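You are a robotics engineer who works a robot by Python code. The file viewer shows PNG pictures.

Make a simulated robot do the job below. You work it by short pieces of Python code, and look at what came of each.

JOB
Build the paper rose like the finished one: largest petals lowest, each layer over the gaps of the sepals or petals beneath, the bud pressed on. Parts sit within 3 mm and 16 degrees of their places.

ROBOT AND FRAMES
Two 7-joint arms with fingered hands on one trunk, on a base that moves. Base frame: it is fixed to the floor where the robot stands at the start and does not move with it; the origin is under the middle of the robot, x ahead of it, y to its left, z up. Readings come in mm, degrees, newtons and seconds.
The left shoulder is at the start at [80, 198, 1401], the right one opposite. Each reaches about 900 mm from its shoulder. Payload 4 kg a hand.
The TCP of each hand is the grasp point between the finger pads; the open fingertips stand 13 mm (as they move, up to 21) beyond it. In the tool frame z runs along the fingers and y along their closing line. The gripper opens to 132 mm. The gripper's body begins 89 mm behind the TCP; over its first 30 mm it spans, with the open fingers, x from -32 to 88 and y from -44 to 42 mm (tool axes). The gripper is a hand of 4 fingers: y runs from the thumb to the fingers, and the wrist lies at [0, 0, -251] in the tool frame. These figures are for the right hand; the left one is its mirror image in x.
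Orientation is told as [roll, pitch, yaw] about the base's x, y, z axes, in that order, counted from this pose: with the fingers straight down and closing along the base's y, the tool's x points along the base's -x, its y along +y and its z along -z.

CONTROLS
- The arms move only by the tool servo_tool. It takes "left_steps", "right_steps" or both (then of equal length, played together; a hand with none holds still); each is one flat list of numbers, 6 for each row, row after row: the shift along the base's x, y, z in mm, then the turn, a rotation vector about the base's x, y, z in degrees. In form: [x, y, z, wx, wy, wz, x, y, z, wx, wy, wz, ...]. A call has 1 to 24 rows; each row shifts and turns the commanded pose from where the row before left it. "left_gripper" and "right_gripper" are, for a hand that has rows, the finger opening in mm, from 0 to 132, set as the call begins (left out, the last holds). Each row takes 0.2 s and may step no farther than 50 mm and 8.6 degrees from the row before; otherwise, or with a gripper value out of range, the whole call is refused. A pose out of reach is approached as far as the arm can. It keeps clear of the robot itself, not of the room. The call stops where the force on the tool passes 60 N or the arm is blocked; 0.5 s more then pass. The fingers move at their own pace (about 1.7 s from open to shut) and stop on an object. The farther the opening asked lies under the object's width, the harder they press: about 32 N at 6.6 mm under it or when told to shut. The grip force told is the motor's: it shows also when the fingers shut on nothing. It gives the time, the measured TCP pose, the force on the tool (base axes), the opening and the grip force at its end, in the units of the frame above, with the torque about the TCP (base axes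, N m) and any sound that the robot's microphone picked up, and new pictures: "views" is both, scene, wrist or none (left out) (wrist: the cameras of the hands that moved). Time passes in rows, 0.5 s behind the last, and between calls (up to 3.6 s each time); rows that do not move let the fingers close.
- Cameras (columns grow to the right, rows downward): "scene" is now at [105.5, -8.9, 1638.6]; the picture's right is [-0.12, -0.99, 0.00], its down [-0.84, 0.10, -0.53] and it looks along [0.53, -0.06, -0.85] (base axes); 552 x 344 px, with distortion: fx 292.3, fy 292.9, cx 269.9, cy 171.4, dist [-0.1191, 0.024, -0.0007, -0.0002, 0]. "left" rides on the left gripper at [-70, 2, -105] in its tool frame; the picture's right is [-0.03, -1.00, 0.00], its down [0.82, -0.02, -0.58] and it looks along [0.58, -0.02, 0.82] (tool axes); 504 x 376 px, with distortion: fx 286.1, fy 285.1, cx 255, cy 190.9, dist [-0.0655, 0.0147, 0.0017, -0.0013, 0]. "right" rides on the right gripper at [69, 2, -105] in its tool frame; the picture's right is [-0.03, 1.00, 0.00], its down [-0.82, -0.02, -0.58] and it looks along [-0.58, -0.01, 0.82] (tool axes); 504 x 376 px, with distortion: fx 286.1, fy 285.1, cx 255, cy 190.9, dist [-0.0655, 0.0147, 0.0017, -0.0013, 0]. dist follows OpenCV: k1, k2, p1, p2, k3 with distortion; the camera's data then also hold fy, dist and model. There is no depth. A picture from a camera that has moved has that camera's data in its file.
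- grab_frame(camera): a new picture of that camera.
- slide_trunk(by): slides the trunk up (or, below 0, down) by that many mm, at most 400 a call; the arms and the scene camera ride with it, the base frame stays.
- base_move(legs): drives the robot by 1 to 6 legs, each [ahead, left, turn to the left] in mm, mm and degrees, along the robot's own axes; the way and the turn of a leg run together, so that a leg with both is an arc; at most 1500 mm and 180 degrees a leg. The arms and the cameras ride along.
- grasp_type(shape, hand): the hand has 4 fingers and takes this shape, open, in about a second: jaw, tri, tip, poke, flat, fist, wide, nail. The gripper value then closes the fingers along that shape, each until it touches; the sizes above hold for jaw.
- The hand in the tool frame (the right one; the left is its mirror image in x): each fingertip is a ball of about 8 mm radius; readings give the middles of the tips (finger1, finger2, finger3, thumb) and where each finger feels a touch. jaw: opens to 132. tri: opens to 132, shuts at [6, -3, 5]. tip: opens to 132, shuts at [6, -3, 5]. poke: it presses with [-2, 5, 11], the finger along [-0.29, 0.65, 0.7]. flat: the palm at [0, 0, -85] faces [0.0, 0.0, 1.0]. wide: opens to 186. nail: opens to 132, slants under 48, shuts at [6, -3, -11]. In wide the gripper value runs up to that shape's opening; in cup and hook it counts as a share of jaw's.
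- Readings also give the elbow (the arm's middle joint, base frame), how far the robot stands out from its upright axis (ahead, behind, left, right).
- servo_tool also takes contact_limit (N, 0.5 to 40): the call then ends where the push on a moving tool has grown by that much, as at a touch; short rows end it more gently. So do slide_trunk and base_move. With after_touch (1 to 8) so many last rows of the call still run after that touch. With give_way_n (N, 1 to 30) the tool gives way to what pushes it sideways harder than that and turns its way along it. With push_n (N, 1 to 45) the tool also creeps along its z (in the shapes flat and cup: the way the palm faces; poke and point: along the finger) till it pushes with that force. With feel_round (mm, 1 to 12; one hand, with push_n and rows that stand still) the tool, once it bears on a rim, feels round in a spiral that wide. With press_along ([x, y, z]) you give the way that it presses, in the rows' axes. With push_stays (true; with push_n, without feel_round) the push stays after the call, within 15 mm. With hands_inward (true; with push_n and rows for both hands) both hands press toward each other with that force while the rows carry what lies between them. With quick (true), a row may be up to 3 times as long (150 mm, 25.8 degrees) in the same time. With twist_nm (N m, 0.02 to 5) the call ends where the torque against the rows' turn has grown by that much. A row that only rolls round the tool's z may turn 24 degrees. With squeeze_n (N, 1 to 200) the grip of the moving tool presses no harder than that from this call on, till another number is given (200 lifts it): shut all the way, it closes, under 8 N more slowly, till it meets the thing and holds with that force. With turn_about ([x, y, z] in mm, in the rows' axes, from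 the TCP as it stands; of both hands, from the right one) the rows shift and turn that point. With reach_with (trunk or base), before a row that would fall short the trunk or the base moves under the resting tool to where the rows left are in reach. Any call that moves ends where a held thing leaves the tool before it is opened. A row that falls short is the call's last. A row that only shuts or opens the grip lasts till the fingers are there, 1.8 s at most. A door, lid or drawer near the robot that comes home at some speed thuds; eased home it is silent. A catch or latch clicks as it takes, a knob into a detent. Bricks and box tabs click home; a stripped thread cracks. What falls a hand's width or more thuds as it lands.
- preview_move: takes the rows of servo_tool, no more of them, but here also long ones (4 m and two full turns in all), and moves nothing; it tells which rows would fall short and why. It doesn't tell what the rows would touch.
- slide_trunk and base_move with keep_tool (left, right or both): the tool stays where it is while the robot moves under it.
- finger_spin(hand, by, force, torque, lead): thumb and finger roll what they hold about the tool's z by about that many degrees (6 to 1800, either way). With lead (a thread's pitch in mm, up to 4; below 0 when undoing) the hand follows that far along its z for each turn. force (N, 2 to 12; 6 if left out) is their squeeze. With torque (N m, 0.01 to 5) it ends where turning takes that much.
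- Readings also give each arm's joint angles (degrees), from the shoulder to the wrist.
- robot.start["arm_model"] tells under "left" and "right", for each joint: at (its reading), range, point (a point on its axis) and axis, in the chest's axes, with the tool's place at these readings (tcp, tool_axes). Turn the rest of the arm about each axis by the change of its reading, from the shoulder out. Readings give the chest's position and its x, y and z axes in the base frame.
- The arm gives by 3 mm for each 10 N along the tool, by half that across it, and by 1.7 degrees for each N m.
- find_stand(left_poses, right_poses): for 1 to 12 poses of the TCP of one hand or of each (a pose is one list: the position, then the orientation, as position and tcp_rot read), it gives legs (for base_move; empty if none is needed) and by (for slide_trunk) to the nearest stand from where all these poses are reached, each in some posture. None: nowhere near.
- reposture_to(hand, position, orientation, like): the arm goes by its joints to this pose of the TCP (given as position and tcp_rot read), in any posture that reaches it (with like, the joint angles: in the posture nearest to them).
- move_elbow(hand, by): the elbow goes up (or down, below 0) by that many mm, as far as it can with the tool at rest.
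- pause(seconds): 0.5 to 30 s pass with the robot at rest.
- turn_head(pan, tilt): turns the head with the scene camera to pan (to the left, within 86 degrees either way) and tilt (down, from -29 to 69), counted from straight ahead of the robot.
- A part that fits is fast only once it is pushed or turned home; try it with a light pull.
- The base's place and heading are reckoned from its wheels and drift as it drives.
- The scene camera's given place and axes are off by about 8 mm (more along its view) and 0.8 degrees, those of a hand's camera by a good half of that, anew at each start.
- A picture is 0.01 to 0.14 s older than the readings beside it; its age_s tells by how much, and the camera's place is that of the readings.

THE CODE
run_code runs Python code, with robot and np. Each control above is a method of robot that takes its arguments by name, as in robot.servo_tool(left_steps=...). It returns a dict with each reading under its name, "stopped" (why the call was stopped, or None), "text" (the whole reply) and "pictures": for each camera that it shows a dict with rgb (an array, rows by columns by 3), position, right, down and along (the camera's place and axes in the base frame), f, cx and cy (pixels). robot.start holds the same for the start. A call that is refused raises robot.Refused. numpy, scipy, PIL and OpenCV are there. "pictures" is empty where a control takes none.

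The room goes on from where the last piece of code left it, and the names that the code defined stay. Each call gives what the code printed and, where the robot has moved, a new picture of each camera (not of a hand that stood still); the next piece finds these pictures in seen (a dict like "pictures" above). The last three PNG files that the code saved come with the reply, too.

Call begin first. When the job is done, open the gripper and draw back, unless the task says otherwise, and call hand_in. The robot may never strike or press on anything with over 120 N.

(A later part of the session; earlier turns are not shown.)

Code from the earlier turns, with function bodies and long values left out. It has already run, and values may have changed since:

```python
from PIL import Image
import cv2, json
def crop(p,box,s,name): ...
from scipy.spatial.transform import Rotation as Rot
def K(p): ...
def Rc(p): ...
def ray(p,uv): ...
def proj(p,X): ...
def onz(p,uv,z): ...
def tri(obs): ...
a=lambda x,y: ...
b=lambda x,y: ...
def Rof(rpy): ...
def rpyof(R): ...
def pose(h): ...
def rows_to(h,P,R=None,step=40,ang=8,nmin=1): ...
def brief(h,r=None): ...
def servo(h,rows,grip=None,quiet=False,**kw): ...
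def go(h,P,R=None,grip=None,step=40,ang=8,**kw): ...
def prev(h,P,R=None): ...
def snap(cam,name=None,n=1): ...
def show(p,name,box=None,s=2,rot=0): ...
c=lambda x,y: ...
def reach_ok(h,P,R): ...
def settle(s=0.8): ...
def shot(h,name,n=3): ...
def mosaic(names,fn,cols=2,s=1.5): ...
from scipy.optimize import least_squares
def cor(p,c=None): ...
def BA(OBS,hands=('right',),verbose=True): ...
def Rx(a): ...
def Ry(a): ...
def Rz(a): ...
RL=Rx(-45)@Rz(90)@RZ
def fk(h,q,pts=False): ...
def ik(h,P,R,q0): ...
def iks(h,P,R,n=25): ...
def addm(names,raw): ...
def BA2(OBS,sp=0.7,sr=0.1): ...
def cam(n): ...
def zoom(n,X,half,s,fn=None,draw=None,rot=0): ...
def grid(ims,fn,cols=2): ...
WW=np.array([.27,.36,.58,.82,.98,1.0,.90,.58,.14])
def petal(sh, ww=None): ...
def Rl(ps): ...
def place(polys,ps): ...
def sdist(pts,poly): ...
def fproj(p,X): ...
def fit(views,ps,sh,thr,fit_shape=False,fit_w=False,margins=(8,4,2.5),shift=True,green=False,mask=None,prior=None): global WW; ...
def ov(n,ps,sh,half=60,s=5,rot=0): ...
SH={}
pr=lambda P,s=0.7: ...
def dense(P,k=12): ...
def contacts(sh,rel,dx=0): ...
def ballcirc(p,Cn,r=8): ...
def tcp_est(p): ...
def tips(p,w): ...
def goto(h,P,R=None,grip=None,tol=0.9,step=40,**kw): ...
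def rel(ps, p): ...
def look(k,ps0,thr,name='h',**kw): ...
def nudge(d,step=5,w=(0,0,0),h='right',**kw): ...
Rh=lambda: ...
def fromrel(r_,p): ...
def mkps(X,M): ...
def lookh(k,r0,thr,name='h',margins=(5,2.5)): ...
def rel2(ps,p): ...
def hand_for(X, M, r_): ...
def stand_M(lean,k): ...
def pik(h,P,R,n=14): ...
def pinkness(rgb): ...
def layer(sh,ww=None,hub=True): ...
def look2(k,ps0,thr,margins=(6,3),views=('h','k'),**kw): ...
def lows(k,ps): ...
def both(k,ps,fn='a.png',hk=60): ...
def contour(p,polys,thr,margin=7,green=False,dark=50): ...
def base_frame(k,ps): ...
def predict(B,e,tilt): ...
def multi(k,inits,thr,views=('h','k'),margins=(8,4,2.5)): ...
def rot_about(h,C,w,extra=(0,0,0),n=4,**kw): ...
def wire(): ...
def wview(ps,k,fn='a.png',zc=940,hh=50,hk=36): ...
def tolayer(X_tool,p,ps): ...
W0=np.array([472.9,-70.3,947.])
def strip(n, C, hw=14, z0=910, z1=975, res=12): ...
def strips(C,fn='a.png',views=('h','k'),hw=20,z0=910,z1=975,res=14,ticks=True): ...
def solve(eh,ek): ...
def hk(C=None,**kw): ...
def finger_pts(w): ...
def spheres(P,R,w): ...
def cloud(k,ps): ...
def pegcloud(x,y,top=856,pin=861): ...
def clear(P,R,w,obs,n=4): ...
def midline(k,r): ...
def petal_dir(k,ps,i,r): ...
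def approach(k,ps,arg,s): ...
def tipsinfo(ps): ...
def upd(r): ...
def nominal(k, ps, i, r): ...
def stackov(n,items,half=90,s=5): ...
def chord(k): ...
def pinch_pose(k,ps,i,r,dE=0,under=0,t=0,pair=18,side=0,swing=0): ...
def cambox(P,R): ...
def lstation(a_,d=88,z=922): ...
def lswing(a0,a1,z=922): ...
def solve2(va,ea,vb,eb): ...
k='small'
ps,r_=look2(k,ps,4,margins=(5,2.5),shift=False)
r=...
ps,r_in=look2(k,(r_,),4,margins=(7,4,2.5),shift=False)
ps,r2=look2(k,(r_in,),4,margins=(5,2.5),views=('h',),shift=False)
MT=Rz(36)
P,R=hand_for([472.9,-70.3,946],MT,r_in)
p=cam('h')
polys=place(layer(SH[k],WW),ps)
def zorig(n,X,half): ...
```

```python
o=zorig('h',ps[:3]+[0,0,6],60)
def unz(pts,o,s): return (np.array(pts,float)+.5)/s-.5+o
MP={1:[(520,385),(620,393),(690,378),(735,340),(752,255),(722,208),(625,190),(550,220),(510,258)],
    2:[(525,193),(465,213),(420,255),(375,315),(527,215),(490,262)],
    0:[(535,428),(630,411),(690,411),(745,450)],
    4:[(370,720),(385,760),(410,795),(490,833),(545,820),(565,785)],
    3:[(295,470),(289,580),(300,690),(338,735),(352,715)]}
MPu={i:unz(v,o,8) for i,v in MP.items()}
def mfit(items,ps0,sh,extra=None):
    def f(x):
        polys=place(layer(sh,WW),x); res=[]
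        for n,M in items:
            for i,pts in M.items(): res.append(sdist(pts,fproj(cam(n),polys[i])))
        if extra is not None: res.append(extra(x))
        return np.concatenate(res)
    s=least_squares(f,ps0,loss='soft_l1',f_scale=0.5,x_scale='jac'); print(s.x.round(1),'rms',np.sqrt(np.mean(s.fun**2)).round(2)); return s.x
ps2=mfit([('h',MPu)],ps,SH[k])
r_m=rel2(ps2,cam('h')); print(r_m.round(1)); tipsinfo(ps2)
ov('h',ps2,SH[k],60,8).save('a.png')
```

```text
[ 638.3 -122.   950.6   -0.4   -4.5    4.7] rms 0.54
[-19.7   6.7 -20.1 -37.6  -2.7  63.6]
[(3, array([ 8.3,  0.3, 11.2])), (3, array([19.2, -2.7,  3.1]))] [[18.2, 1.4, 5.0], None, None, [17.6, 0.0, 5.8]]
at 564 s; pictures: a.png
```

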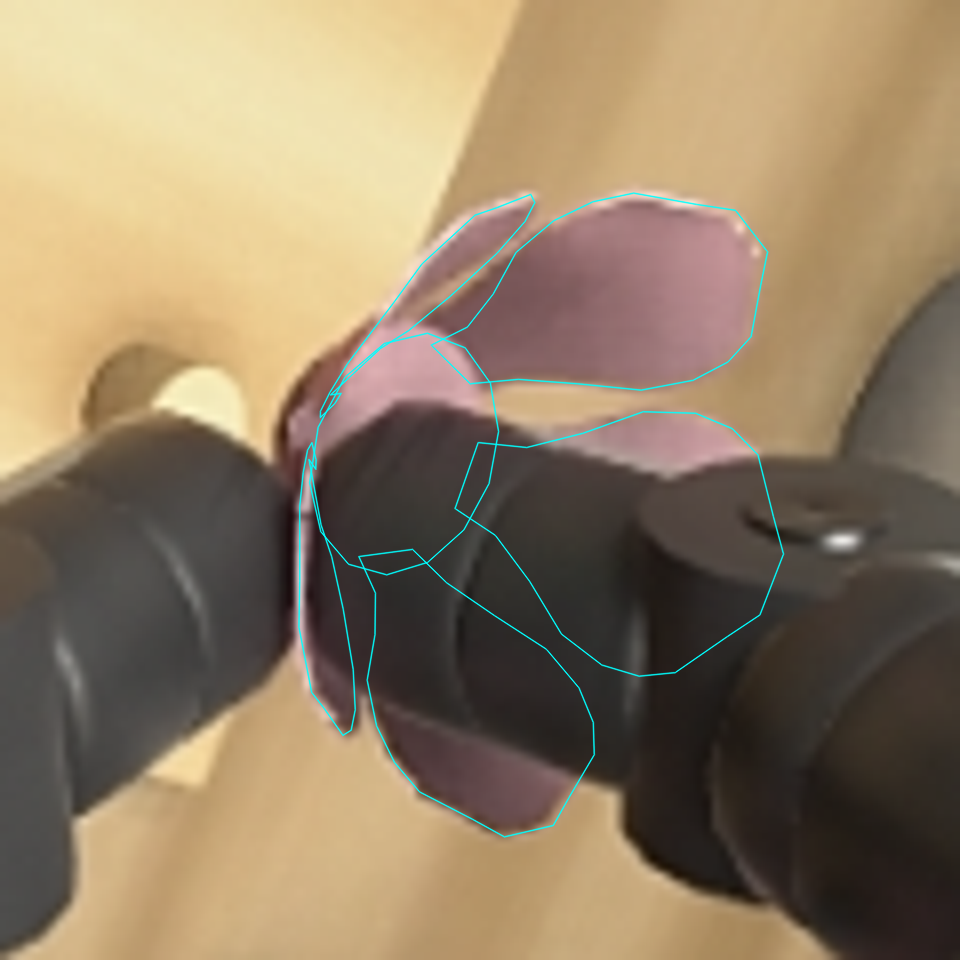

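```python
def cloud(k,ps):
    out=[]
    for P in place(layer(SH[k],hub=False),ps):
        c=P.mean(0); Q=np.vstack([P,P[:1]])
        E=np.vstack([np.linspace(Q[i],Q[i+1],6) for i in range(len(P))])
        out+= [c+(E-c)*t for t in np.linspace(0,1,8)]
    return np.vstack(out)
OB5={'L4':cloud('lpink',[472.9,-70.3,933.5,0,0,1.5]),'L3':cloud('pink',[472.9,-70.3,929.5,0,0,35]),'L2':cloud('fallen',[472.9,-70.3,925.5,0,0,-2])}
def tiltM(yaw,t):
    a=np.radians(yaw+216); ax=np.array([np.sin(a),-np.cos(a),0]); return Rot.from_rotvec(ax*t,degrees=True).as_matrix()@Rz(yaw)
for t in (0,6,10,14):
    for z in (950,947,945,943):
        M=tiltM(36,t); P,R=hand_for([472.9,-70.3,z],M,r_m); print(t,z,np.round(rpyof(R),0),reach_ok('right',P,R),clear(P,R,0,OB5,3),clear(P,R,6,OB5,1))
```

```text
0 950 [ 38.   2. -27.] True [(('Bundn', 'L4'), -1.5), (('Bund0', 'L4'), -1.3), (('Bund0', 'L3'), 0.3)] [(('Bund0', 'L4'), -2.5)]
0 947 [ 38.   2. -27.] True [(('Bund0', 'L4'), -3.8), (('Bund0', 'L3'), -2.7), (('Bundn', 'L4'), -2.5)] [(('Bund0', 'L4'), -4.3)]
0 945 [ 38.   2. -27.] True [(('Bund0', 'L4'), -5.4), (('Bund0', 'L3'), -4.7), (('Bundn', 'L4'), -1.2)] [(('Bund0', 'L3'), -5.7)]
0 943 [ 38.   2. -27.] True [(('Bund0', 'L3'), -6.6), (('Bund0', 'L4'), -6.5), (('Bundn', 'L3'), -2.2)] [(('Bund0', 'L3'), -7.2)]
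6 950 [ 32.   2. -27.] True [(('Bundn', 'L4'), -0.1), (('Bund0', 'L4'), 0.8), (('Bund0', 'L3'), 3.3)] [(('Bundn', 'L4'), -1.6)]
6 947 [ 32.   2. -27.] True [(('Bundn', 'L4'), -2.4), (('Bund0', 'L4'), -2.0), (('Bund0', 'L3'), 0.3)] [(('Bund0', 'L4'), -3.0)]
6 945 [ 32.   2. -27.] True [(('Bund0', 'L4'), -3.7), (('Bundn', 'L4'), -2.4), (('Bund0', 'L3'), -1.7)] [(('Bund0', 'L4'), -4.3)]
6 943 [ 32.   2. -27.] True [(('Bund0', 'L4'), -5.3), (('Bund0', 'L3'), -3.7), (('Bundn', 'L4'), -1.0)] [(('Bund0', 'L4'), -4.9)]
10 950 [ 28.   1. -27.] True [(('Bundn', 'L4'), 0.9), (('Bund0', 'L4'), 2.1), (('Bund0', 'L3'), 5.2)] [(('Bundn', 'L4'), -0.7)]
10 947 [ 28.   1. -27.] True [(('Bundn', 'L4'), -1.5), (('Bund0', 'L4'), -0.7), (('Bund0', 'L3'), 2.2)] [(('Bund0', 'L4'), -1.9)]
10 945 [ 28.   1. -27.] True [(('Bundn', 'L4'), -3.0), (('Bund0', 'L4'), -2.5), (('Bund0', 'L3'), 0.2)] [(('Bund0', 'L4'), -3.5)]
10 943 [ 28.   1. -27.] True [(('Bund0', 'L4'), -4.2), (('Bundn', 'L4'), -1.8), (('Bund0', 'L3'), -1.8)] [(('Bund0', 'L4'), -4.7)]
14 950 [ 24.   0. -27.] True [(('Bundn', 'L4'), 2.0), (('Bund0', 'L4'), 3.5), (('Bund0', 'L3'), 7.2)] [(('Bundn', 'L4'), 0.5)]
14 947 [ 24.   0. -27.] True [(('Bundn', 'L4'), -0.5), (('Bund0', 'L4'), 0.6), (('Bund0', 'L3'), 4.2)] [(('Bundn', 'L4'), -1.4)]
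14 945 [ 24.   0. -27.] True [(('Bundn', 'L4'), -2.1), (('Bund0', 'L4'), -1.2), (('Bund0', 'L3'), 2.2)] [(('Bund0', 'L4'), -2.4)]
14 943 [ 24.   0. -27.] True [(('Bund0', 'L4'), -2.9), (('Bundn', 'L4'), -2.8), (('Bund0', 'L3'), 0.2)] [(('Bund0', 'L4'), -4.0)]
at 564 s; pictures: scene
```

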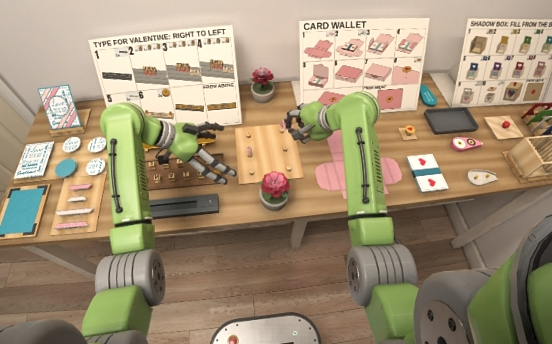

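```python
MT=tiltM(39,12)
P,R=hand_for([472.9,-70.3,985],MT,r_m); print(P.round(1),reach_ok('right',P,R))
p=pose('right'); go('right',[p[0][0]-10,p[0][1],P[2]],None,step=15)
r=go('right',P,R,step=20,ang=5)
P_,R_=lstation(-22,d=92,z=960); print(reach_ok('left',P_,R_))
go('left',P_+[0,30,0],R_,step=20,ang=6); P_,R_=lstation(-22,z=960); go('left',P_,R_,step=15)
P,R=hand_for([472.9,-70.3,962],MT,r_m); goto('right',P,R,step=8)
hk(hw=28,z0=920,z1=990,res=11)
```

```text
[ 485.1  -91.9 1000. ] True
right pos [620.6, -147.4, 1000.7] rot [41.2, -0.2, -58.0] F [0.2, 0.7, -0.7] w 0.0 gf 2.9 stop None
right pos [485.9, -93.9, 998.8] rot [25.9, 0.9, -24.3] F [-0.2, -0.5, 0.1] w 0.3 gf 3.4 stop None
True
left pos [508.0, 45.8, 958.5] rot [-0.5, 44.8, 67.8] F [-1.0, -0.1, 0.0] w 131.9 gf 0.1 stop None
left pos [505.6, 11.3, 961.9] rot [0.4, 45.6, 67.9] F [-0.2, -0.6, 0.4] w 131.9 gf 0.1 stop None
right pos [486.1, -91.3, 976.9] rot [25.6, 0.6, -23.9] F [-1.3, -0.8, 0.5] w 0.3 gf 3.2 stop None
h lateral [ 0.46 -0.89  0.  ]
k lateral [-0.94  0.35  0.  ]
at 573 s; pictures: scene, right, left, a.png
```

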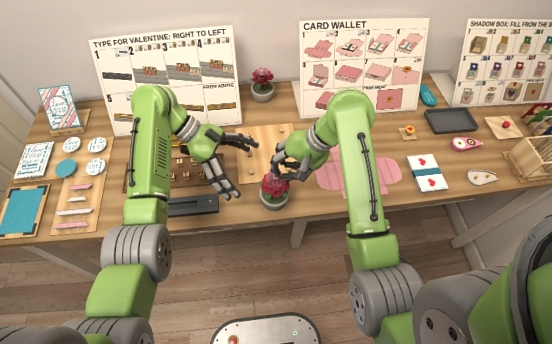

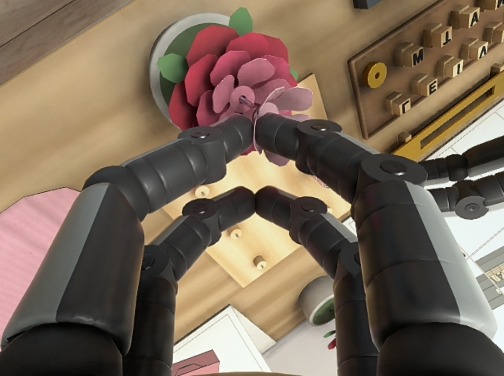

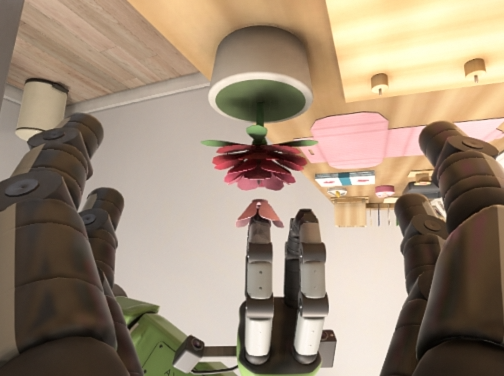

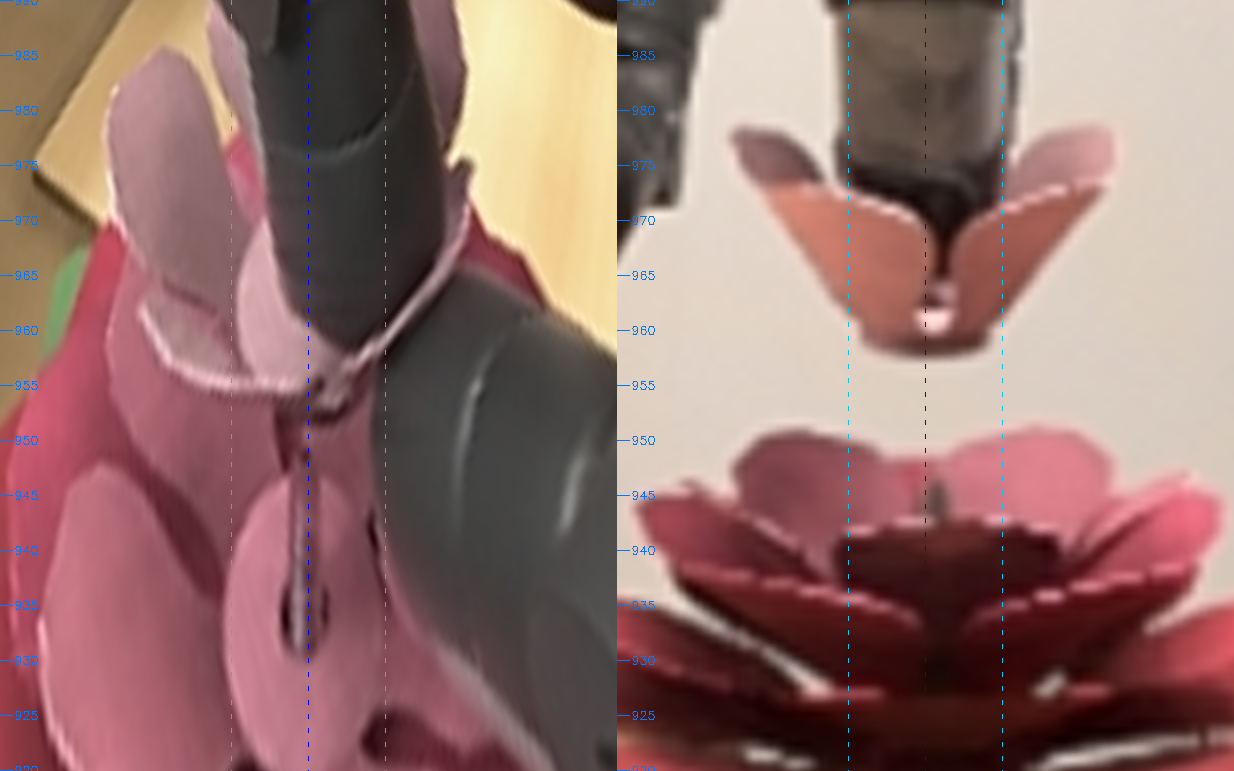

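```python
nudge([0,0,-8],step=2,contact_limit=3)
shot('left','k',3); shot('right','h',3)
print(lswing(-22,50,z=960)); shot('left','k2',3)
strips(W0,views=('h','k','k2'),hw=16,z0=932,z1=976,res=16)
```

```text
right pos [484.1, -91.8, 970.2] rot [25.6, 0.6, -24.0] F [0.7, -0.1, -0.1] w 0.3 gf 3.4 stop None
True
h lateral [ 0.45 -0.89  0.  ]
k lateral [-0.94  0.35  0.  ]
k2 lateral [-0.62 -0.78  0.  ]
at 582 s; pictures: scene, right, left, a.png
```

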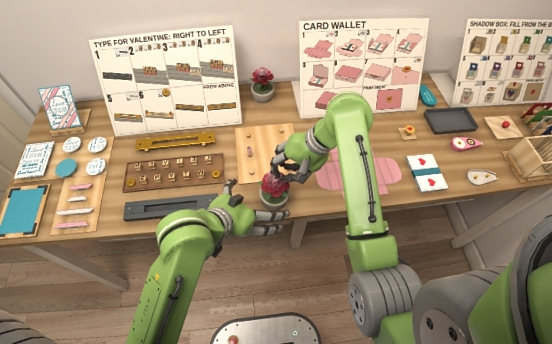

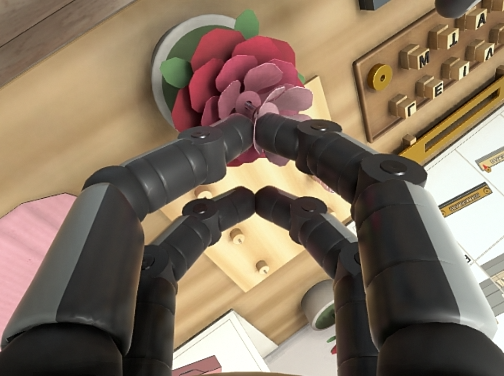

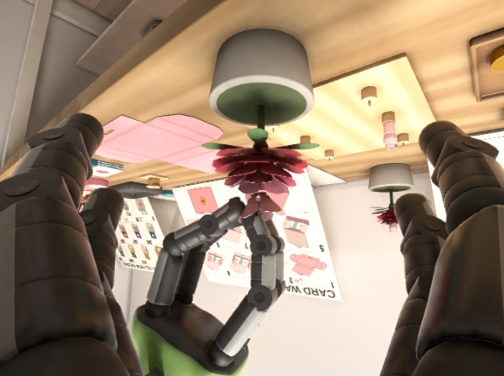

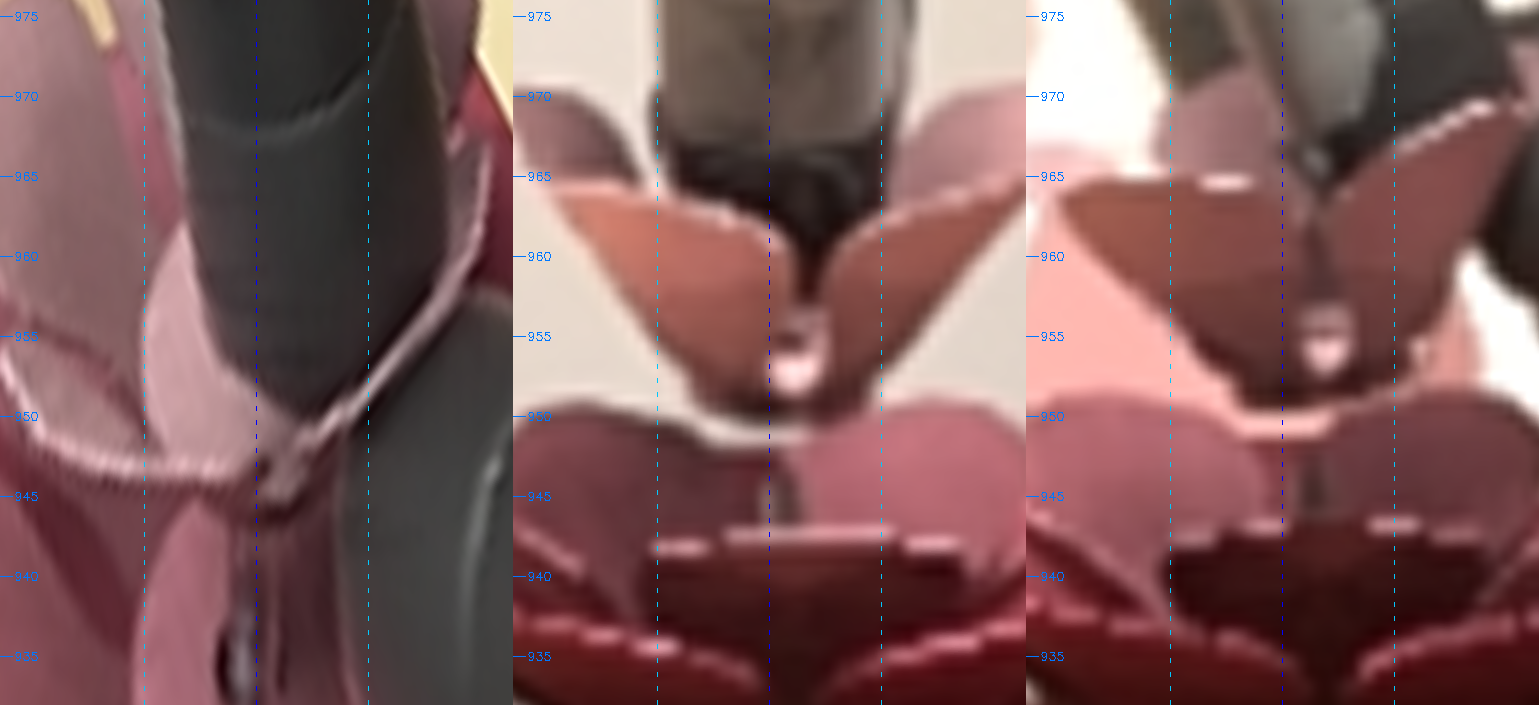

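```python
d=solve2('k',0.2,'k2',0.6)
nudge(-d+[0,0,-2],step=1.5,contact_limit=3)
shot('left','k2',4); shot('right','h',3)
strips(W0,views=('h','k2'),hw=16,z0=936,z1=970,res=22)
```

```text
error [-0.39 -0.46]
right pos [485.5, -90.1, 967.4] rot [25.6, 0.6, -23.9] F [-0.6, -0.7, 0.3] w 0.3 gf 2.9 stop None
h lateral [ 0.45 -0.89  0.  ]
k2 lateral [-0.62 -0.78  0.  ]
at 584 s; pictures: scene, a.png
```

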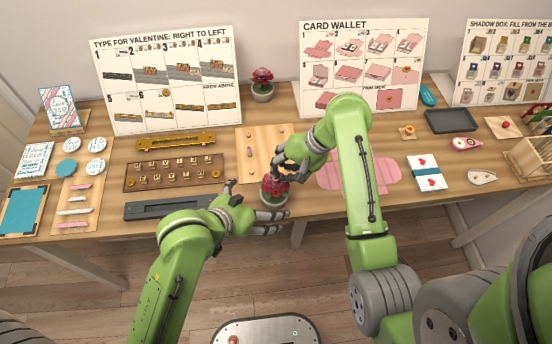

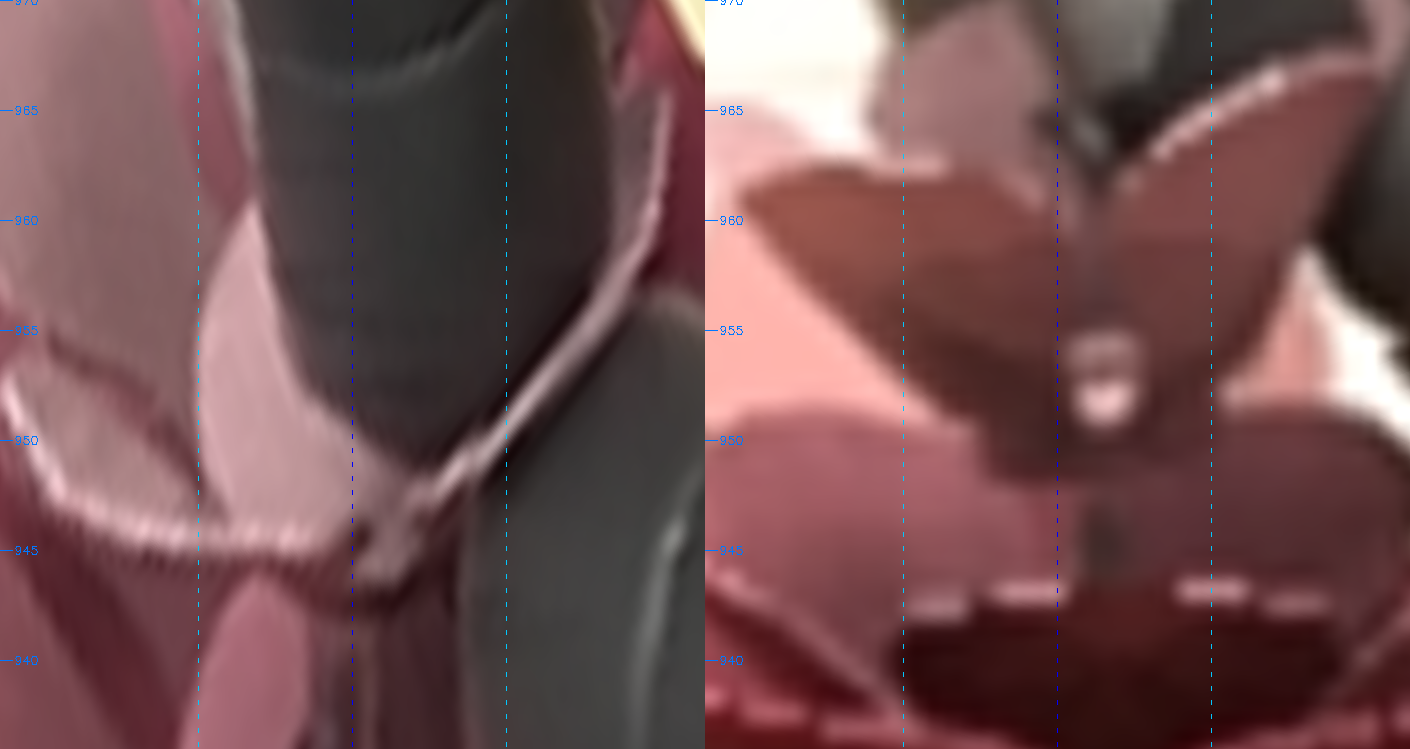

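```python
h0=cam('h')['rgb'].copy()
nudge([0,0,-4.5],step=0.75,contact_limit=2.5)
shot('left','k2',4); shot('right','h',3)
strips(W0,views=('h','k2'),hw=26,z0=930,z1=972,res=14)
A=Image.fromarray(h0).crop((205,60,335,190)).resize((650,650),Image.BICUBIC); B=Image.fromarray(cam('h')['rgb']).crop((205,60,335,190)).resize((650,650),Image.BICUBIC)
grid([A,B],'b.png')
```

```text
right pos [485.2, -90.6, 962.6] rot [25.6, 0.6, -23.9] F [0.3, -0.1, -1.2] w 0.3 gf 2.9 stop None
h lateral [ 0.45 -0.89  0.  ]
k2 lateral [-0.62 -0.78  0.  ]
at 587 s; pictures: scene, right, a.png, b.png
```

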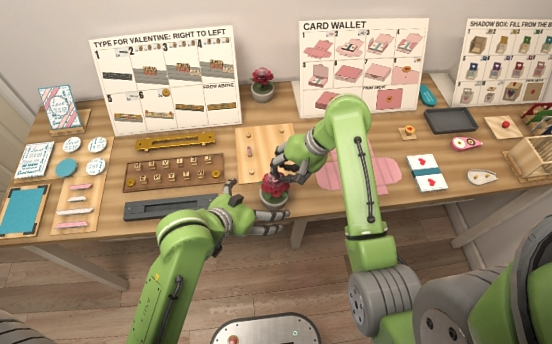

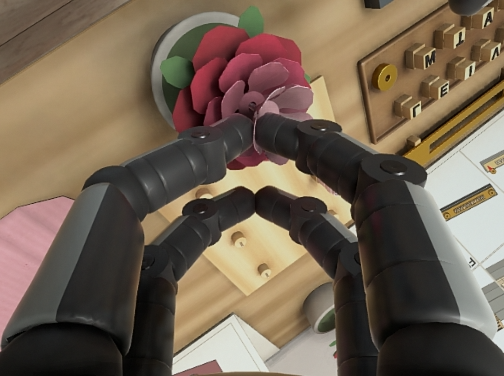

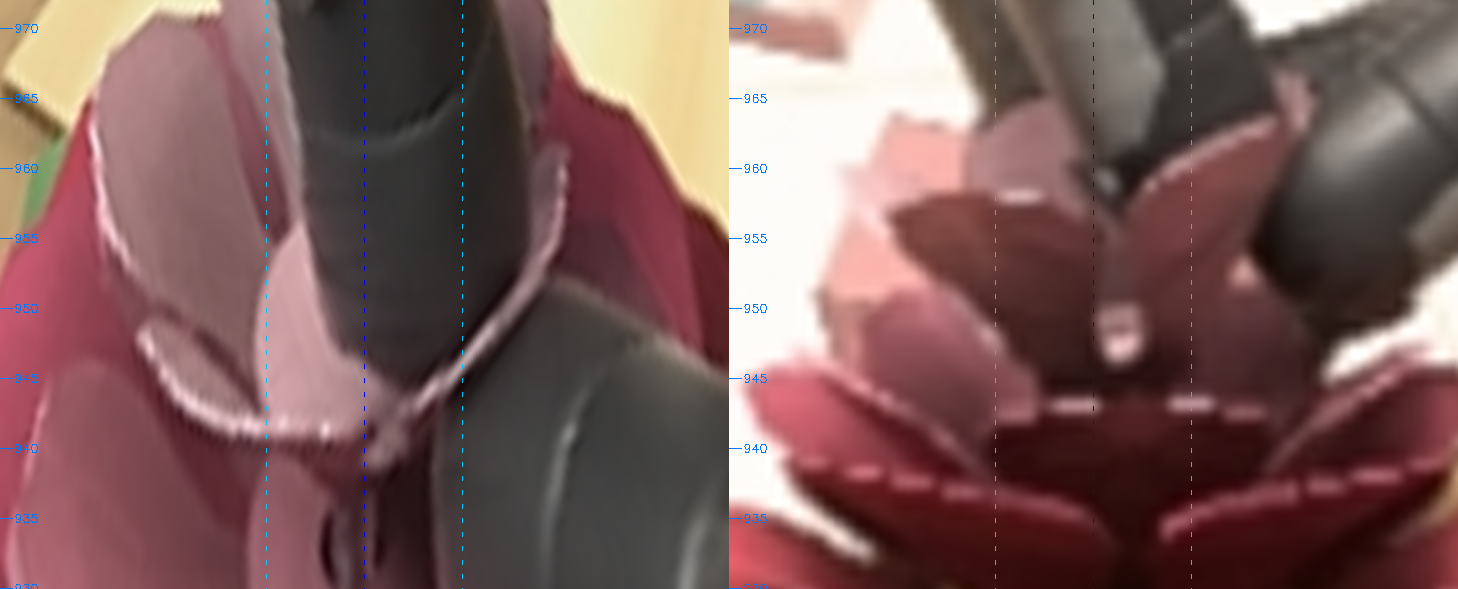

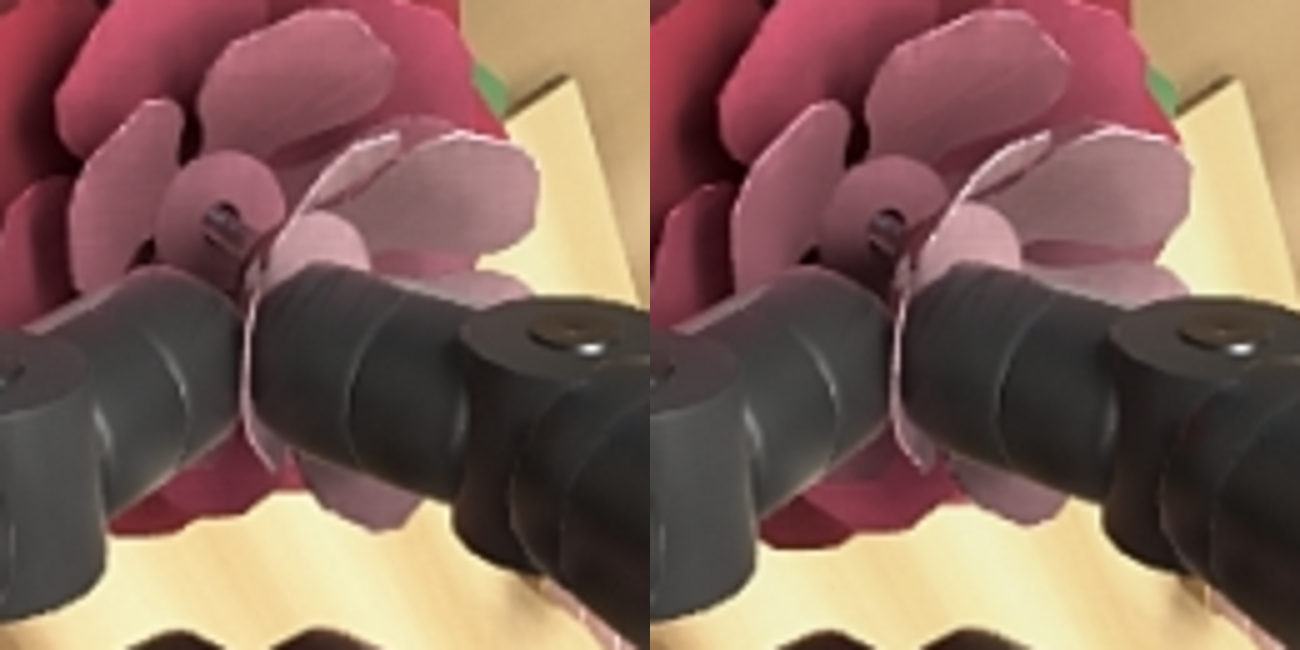

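```python
nudge([0,0,-1.5],step=0.5,contact_limit=2.5)
shot('left','k',4)
servo('right',[[0,0,0.2,0,0,0]]*4,6); settle(0.6)
shot('left','k2',4); shot('right','h',3)
strips(W0,views=('k','k2'),hw=26,z0=930,z1=972,res=14)
B=Image.fromarray(cam('h')['rgb']).crop((185,40,345,200)).resize((800,800),Image.BICUBIC); B.save('b.png')
```

```text
right pos [485.8, -91.4, 960.6] rot [25.6, 0.6, -23.9] F [-0.2, -0.6, 0.3] w 0.3 gf 3.3 stop None
right pos [484.4, -90.8, 961.0] rot [25.6, 0.6, -23.9] F [-0.3, 0.1, 0.2] w 5.5 gf 0.1 stop None
k lateral [-0.62 -0.78  0.  ]
k2 lateral [-0.62 -0.78  0.  ]
at 593 s; pictures: scene, right, a.png, b.png
```

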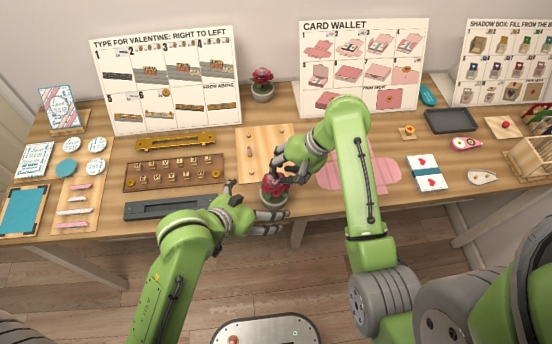

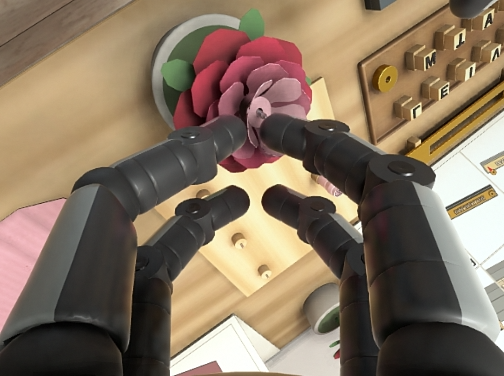

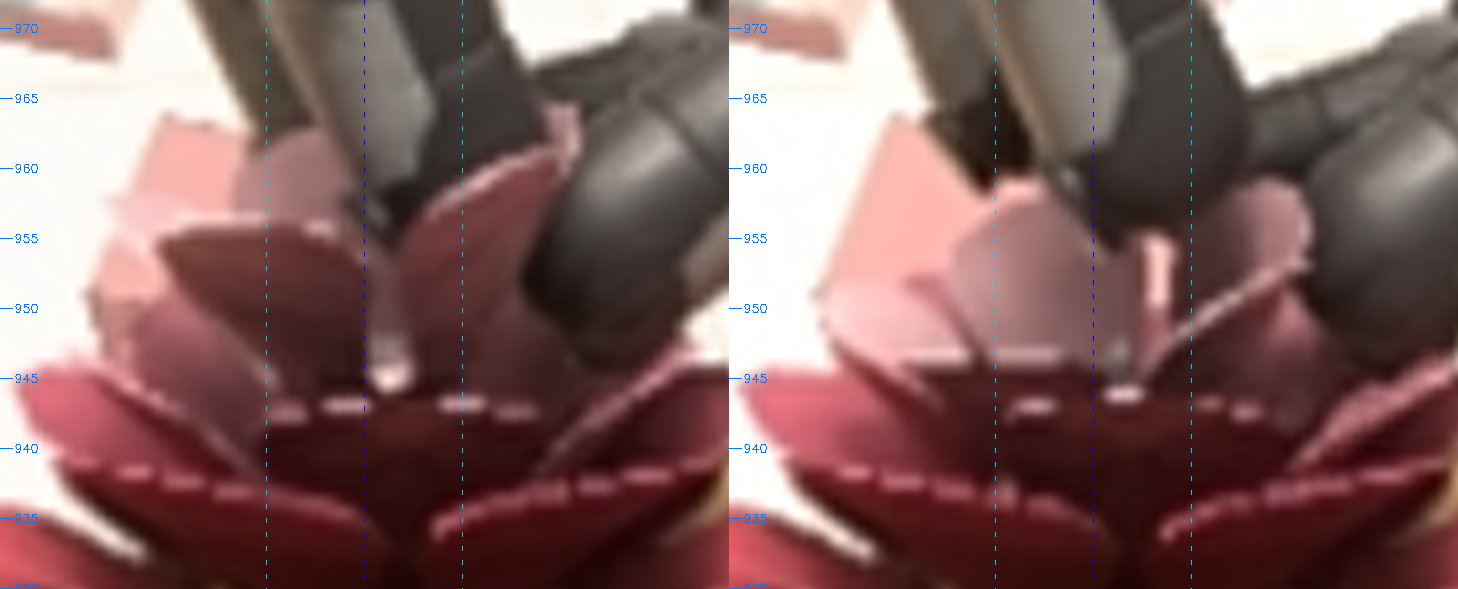

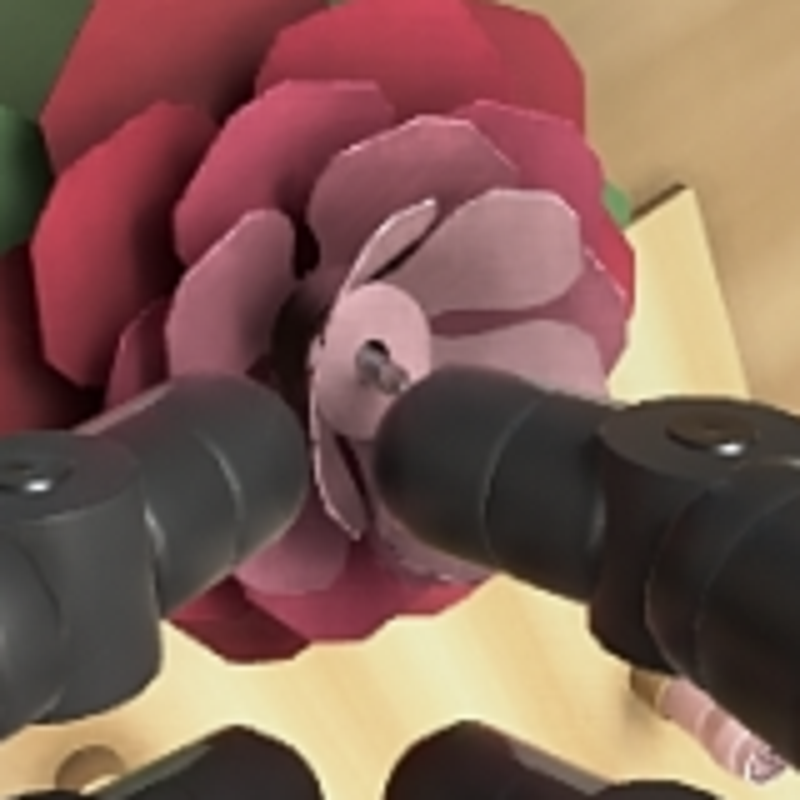

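```python
u=np.array([np.cos(np.radians(252)),np.sin(np.radians(252)),0])
nudge(u*4+[0,0,2],step=0.8,contact_limit=2.5)
nudge(u*6+[0,0,9],step=1.5,contact_limit=2.5)
nudge(u*3+[0,0,14],step=3)
shot('left','k2',4); shot('right','h',3)
strips(W0,views=('k2',),hw=36,z0=915,z1=975,res=14)
B=Image.fromarray(cam('h')['rgb']).crop((165,20,325,180)).resize((800,800),Image.BICUBIC); B.save('b.png')
```

```text
right pos [484.5, -91.9, 963.0] rot [25.6, 0.6, -23.9] F [-0.5, 0.6, -0.8] w 5.5 gf 0.1 stop None
right pos [483.4, -99.6, 973.4] rot [25.7, 0.5, -23.9] F [-0.3, 1.0, 0.5] w 5.5 gf 0.0 stop None
right pos [480.4, -102.9, 987.1] rot [25.7, 0.7, -23.9] F [0.8, -0.1, -0.3] w 5.5 gf 0.1 stop None
k2 lateral [-0.62 -0.78  0.  ]
at 600 s; pictures: scene, right, a.png, b.png
```

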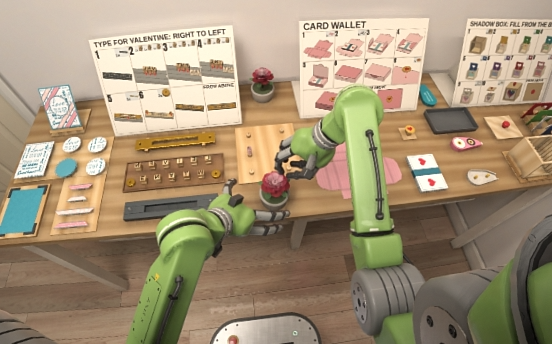

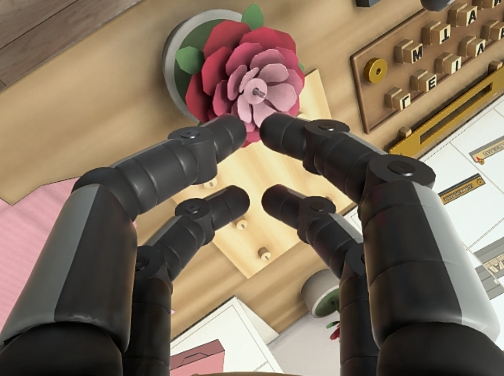

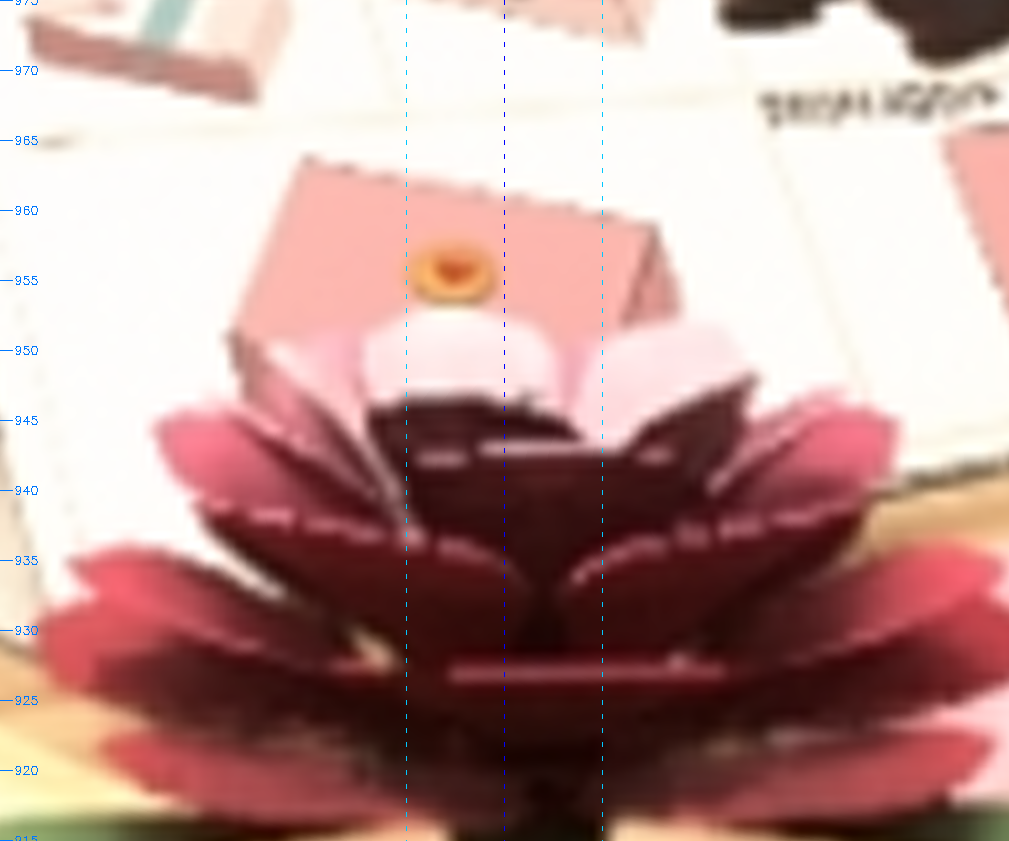

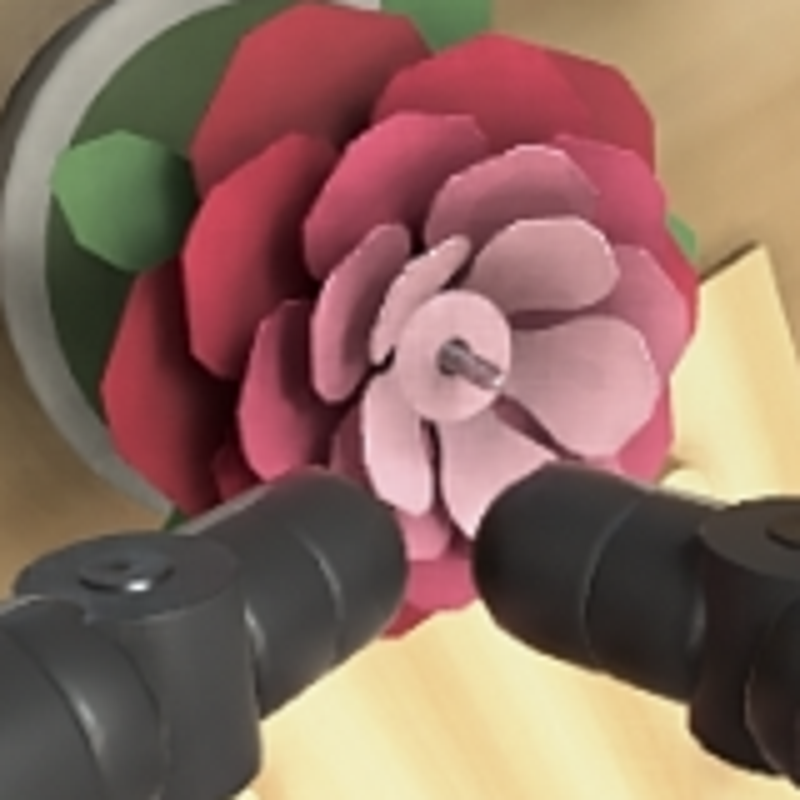

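```python
go('right',[495,-70,1005],[0,0,0],grip=80,step=20,ang=6)
shot('right','t',4)
def topview(n,z,hw=45,res=11,C=(472.9,-70.3)):
    p=cam(n); s=np.arange(-hw*res,hw*res+1)/res
    # image: up = +x, left = +y
    Y,X=np.meshgrid(-s,-s); Q=np.stack([C[0]+X,C[1]+Y,0*X+z],-1)
    uv=fproj(p,Q.reshape(-1,3)).reshape(*X.shape,2).astype(np.float32)
    return Image.fromarray(cv2.remap(p['rgb'],uv[...,0],uv[...,1],cv2.INTER_CUBIC))
grid([zoom('t',[472.9,-70.3,935],70,6),stackov('t',[('small',[472.9,-70.3,937.5,0,0,54]),('lpink',[472.9,-70.3,933.5,0,0,1.5]),('pink',[472.9,-70.3,929.5,0,0,35])],70,6)],'a.png')
```

```text
right pos [497.2, -68.8, 1003.5] rot [-0.2, 0.0, 0.2] F [0.3, -0.1, -0.4] w 79.7 gf 0.0 stop None
at 602 s; pictures: scene, right, a.png
```

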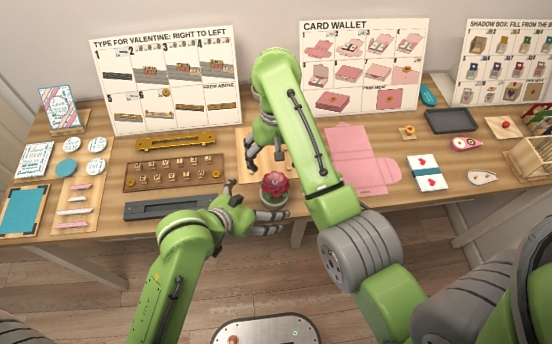

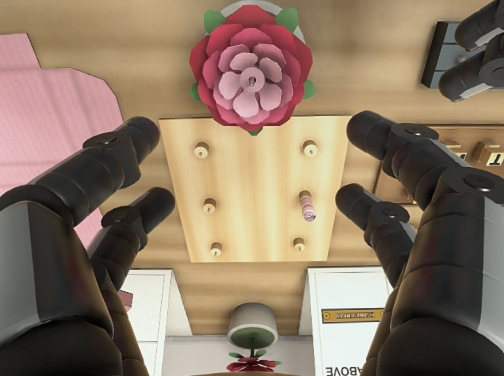

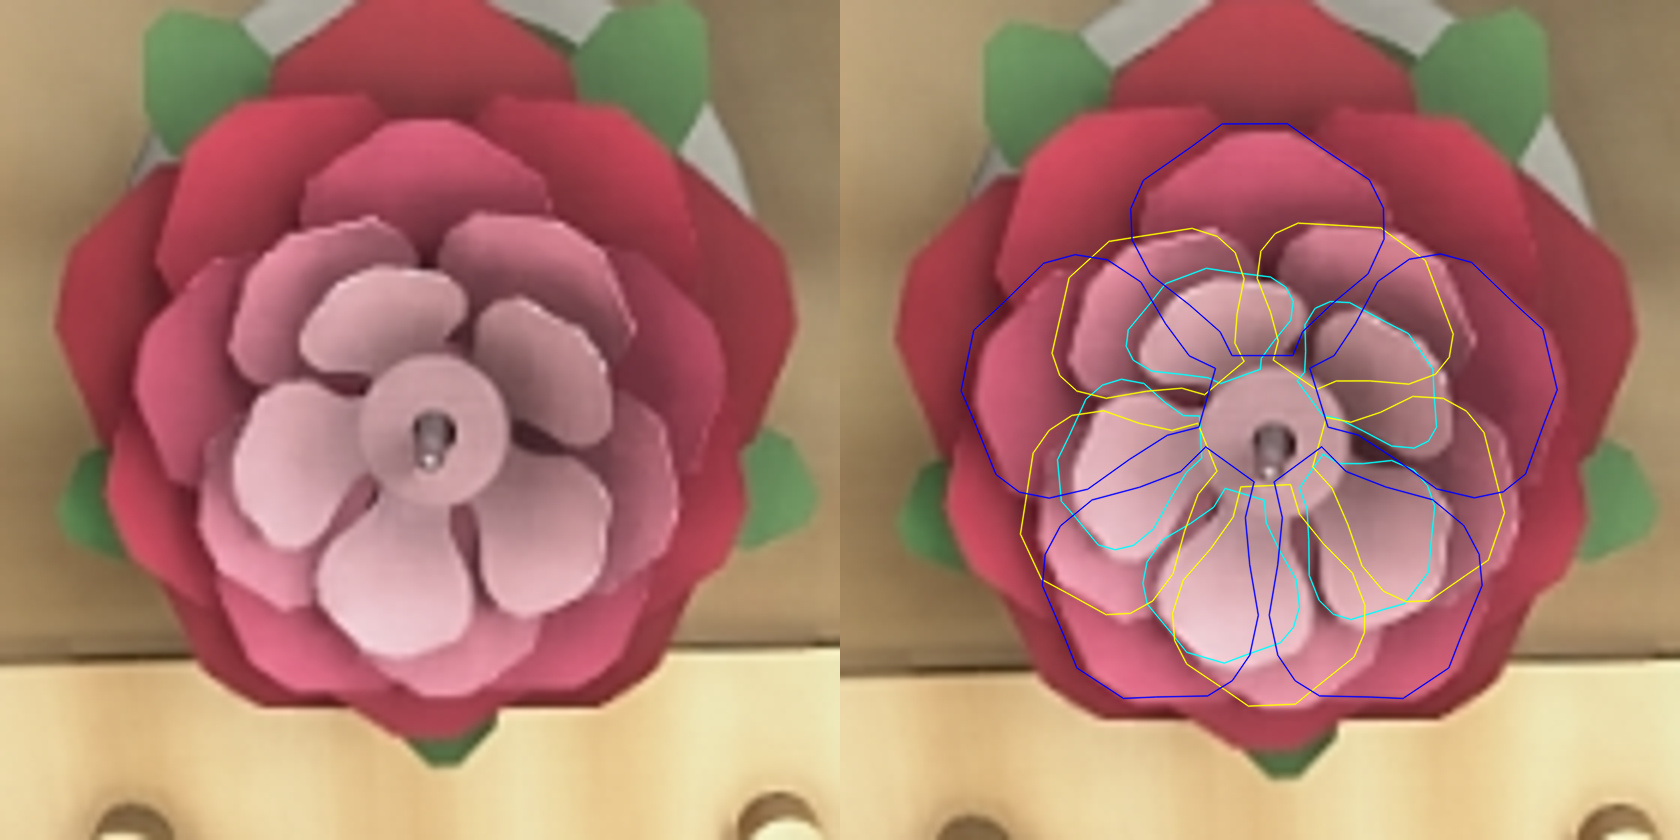

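```python
def cloud(k,ps,n=14):
    out=[]
    for P in place(layer(SH[k],hub=False),ps):
        c=P.mean(0); Q=np.vstack([P,P[:1]])
        E=np.vstack([np.linspace(Q[i],Q[i+1],8) for i in range(len(P))])
        out+= [c+(E-c)*t for t in np.linspace(0,1,n)]
    return np.vstack(out)
from scipy.spatial import cKDTree
T5=cKDTree(cloud('small',[0,0,937.5,0,0,0])); T4=cKDTree(cloud('lpink',[0,0,933.5,0,0,0]))
def pol(r,a,z): return np.array([r*np.cos(np.radians(a)),r*np.sin(np.radians(a)),z])
for rad in (8,3.2):
  print('radius',rad)
  for rb in (10,12,14,15,16,17,18,19,20):
    zs=np.arange(940,965,0.1); z=[z for z in zs if T5.query(pol(rb,36,z))[0]>rad+0.3 and all(T5.query(pol(rb,36,zz))[0]>rad+0.3 for zz in np.arange(z,965,1))][0]
    print(rb,round(z,1),'L5 by angle',[round(T5.query(pol(rb,a,z))[0]-rad,1) for a in (36,30,24,18,12,0)],'L4',[round(T4.query(pol(rb,a,z))[0]-rad,1) for a in (0,18,36)])
print(np.round(layer(SH['small'],hub=False)[0],1))
```

```text
radius 8
10 953.6 L5 by angle [0.4, 0.0, -0.2, -0.4, -0.5, -0.5] L4 [4.0, 3.9, 4.6]
12 955.2 L5 by angle [0.3, -0.1, -0.5, -0.7, -0.8, -0.9] L4 [3.9, 4.0, 4.6]
14 956.3 L5 by angle [0.4, -0.2, -0.6, -1.0, -1.3, -1.5] L4 [3.5, 3.6, 4.4]
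15 956.5 L5 by angle [0.3, -0.3, -0.8, -1.3, -1.7, -1.9] L4 [3.1, 3.2, 4.1]
16 956.6 L5 by angle [0.3, -0.3, -0.9, -1.5, -2.0, -2.3] L4 [2.5, 2.7, 3.8]
17 956.6 L5 by angle [0.3, -0.3, -1.0, -1.6, -2.2, -2.6] L4 [1.9, 2.2, 3.4]
18 956.5 L5 by angle [0.4, -0.3, -1.0, -1.7, -2.5, -2.8] L4 [1.2, 1.7, 3.1]
19 956.2 L5 by angle [0.4, -0.3, -1.1, -1.8, -2.7, -3.0] L4 [0.4, 1.0, 2.6]
20 955.7 L5 by angle [0.3, -0.4, -1.1, -2.0, -2.9, -3.2] L4 [-0.5, 0.3, 2.1]
radius 3.2
10 946.4 L5 by angle [0.3, -0.0, -0.3, -0.6, -0.7, -0.7] L4 [3.2, 3.3, 4.1]
12 948.4 L5 by angle [0.3, -0.1, -0.4, -0.7, -0.8, -0.8] L4 [3.5, 3.4, 4.3]
14 950.1 L5 by angle [0.3, -0.2, -0.6, -0.9, -1.0, -1.0] L4 [3.5, 3.5, 4.4]
15 950.6 L5 by angle [0.3, -0.5, -0.9, -1.2, -1.3, -1.4] L4 [3.3, 3.3, 4.2]
16 950.7 L5 by angle [0.3, -0.7, -1.5, -1.8, -2.0, -2.0] L4 [2.7, 2.8, 3.7]
17 950.4 L5 by angle [0.3, -0.9, -1.9, -2.6, -2.8, -2.9] L4 [1.9, 2.0, 3.0]
18 949.6 L5 by angle [0.3, -0.9, -1.9, -2.2, -2.2, -2.1] L4 [0.6, 0.7, 2.0]
19 940.0 L5 by angle [4.3, 4.3, 4.6, 5.0, 5.2, 5.3] L4 [1.1, 1.0, 0.2]
20 940.0 L5 by angle [5.0, 5.0, 5.3, 5.7, 6.0, 6.0] L4 [1.7, 1.7, 0.9]
[[ 6.   2.  -1. ]
 [ 7.4  2.7  1.6]
 [ 8.9  4.5  4.1]
 [10.5  6.8  6.4]
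 [12.4  7.7  8.7]
 [13.9  7.6 10.3]
 [15.4  6.7 11.6]
 [17.1  3.7 13. ]
 [18.2  1.9 13.8]
 [18.2 -1.9 13.8]
 [17.1 -3.7 13. ]
 [15.4 -6.7 11.6]
 [13.9 -7.6 10.3]
 [12.4 -7.7  8.7]
 [10.5 -6.8  6.4]
 [ 8.9 -4.5  4.1]
 [ 7.4 -2.7  1.6]
 [ 6.  -2.  -1. ]]
at 602 s; pictures: none, as the robot has not moved
```

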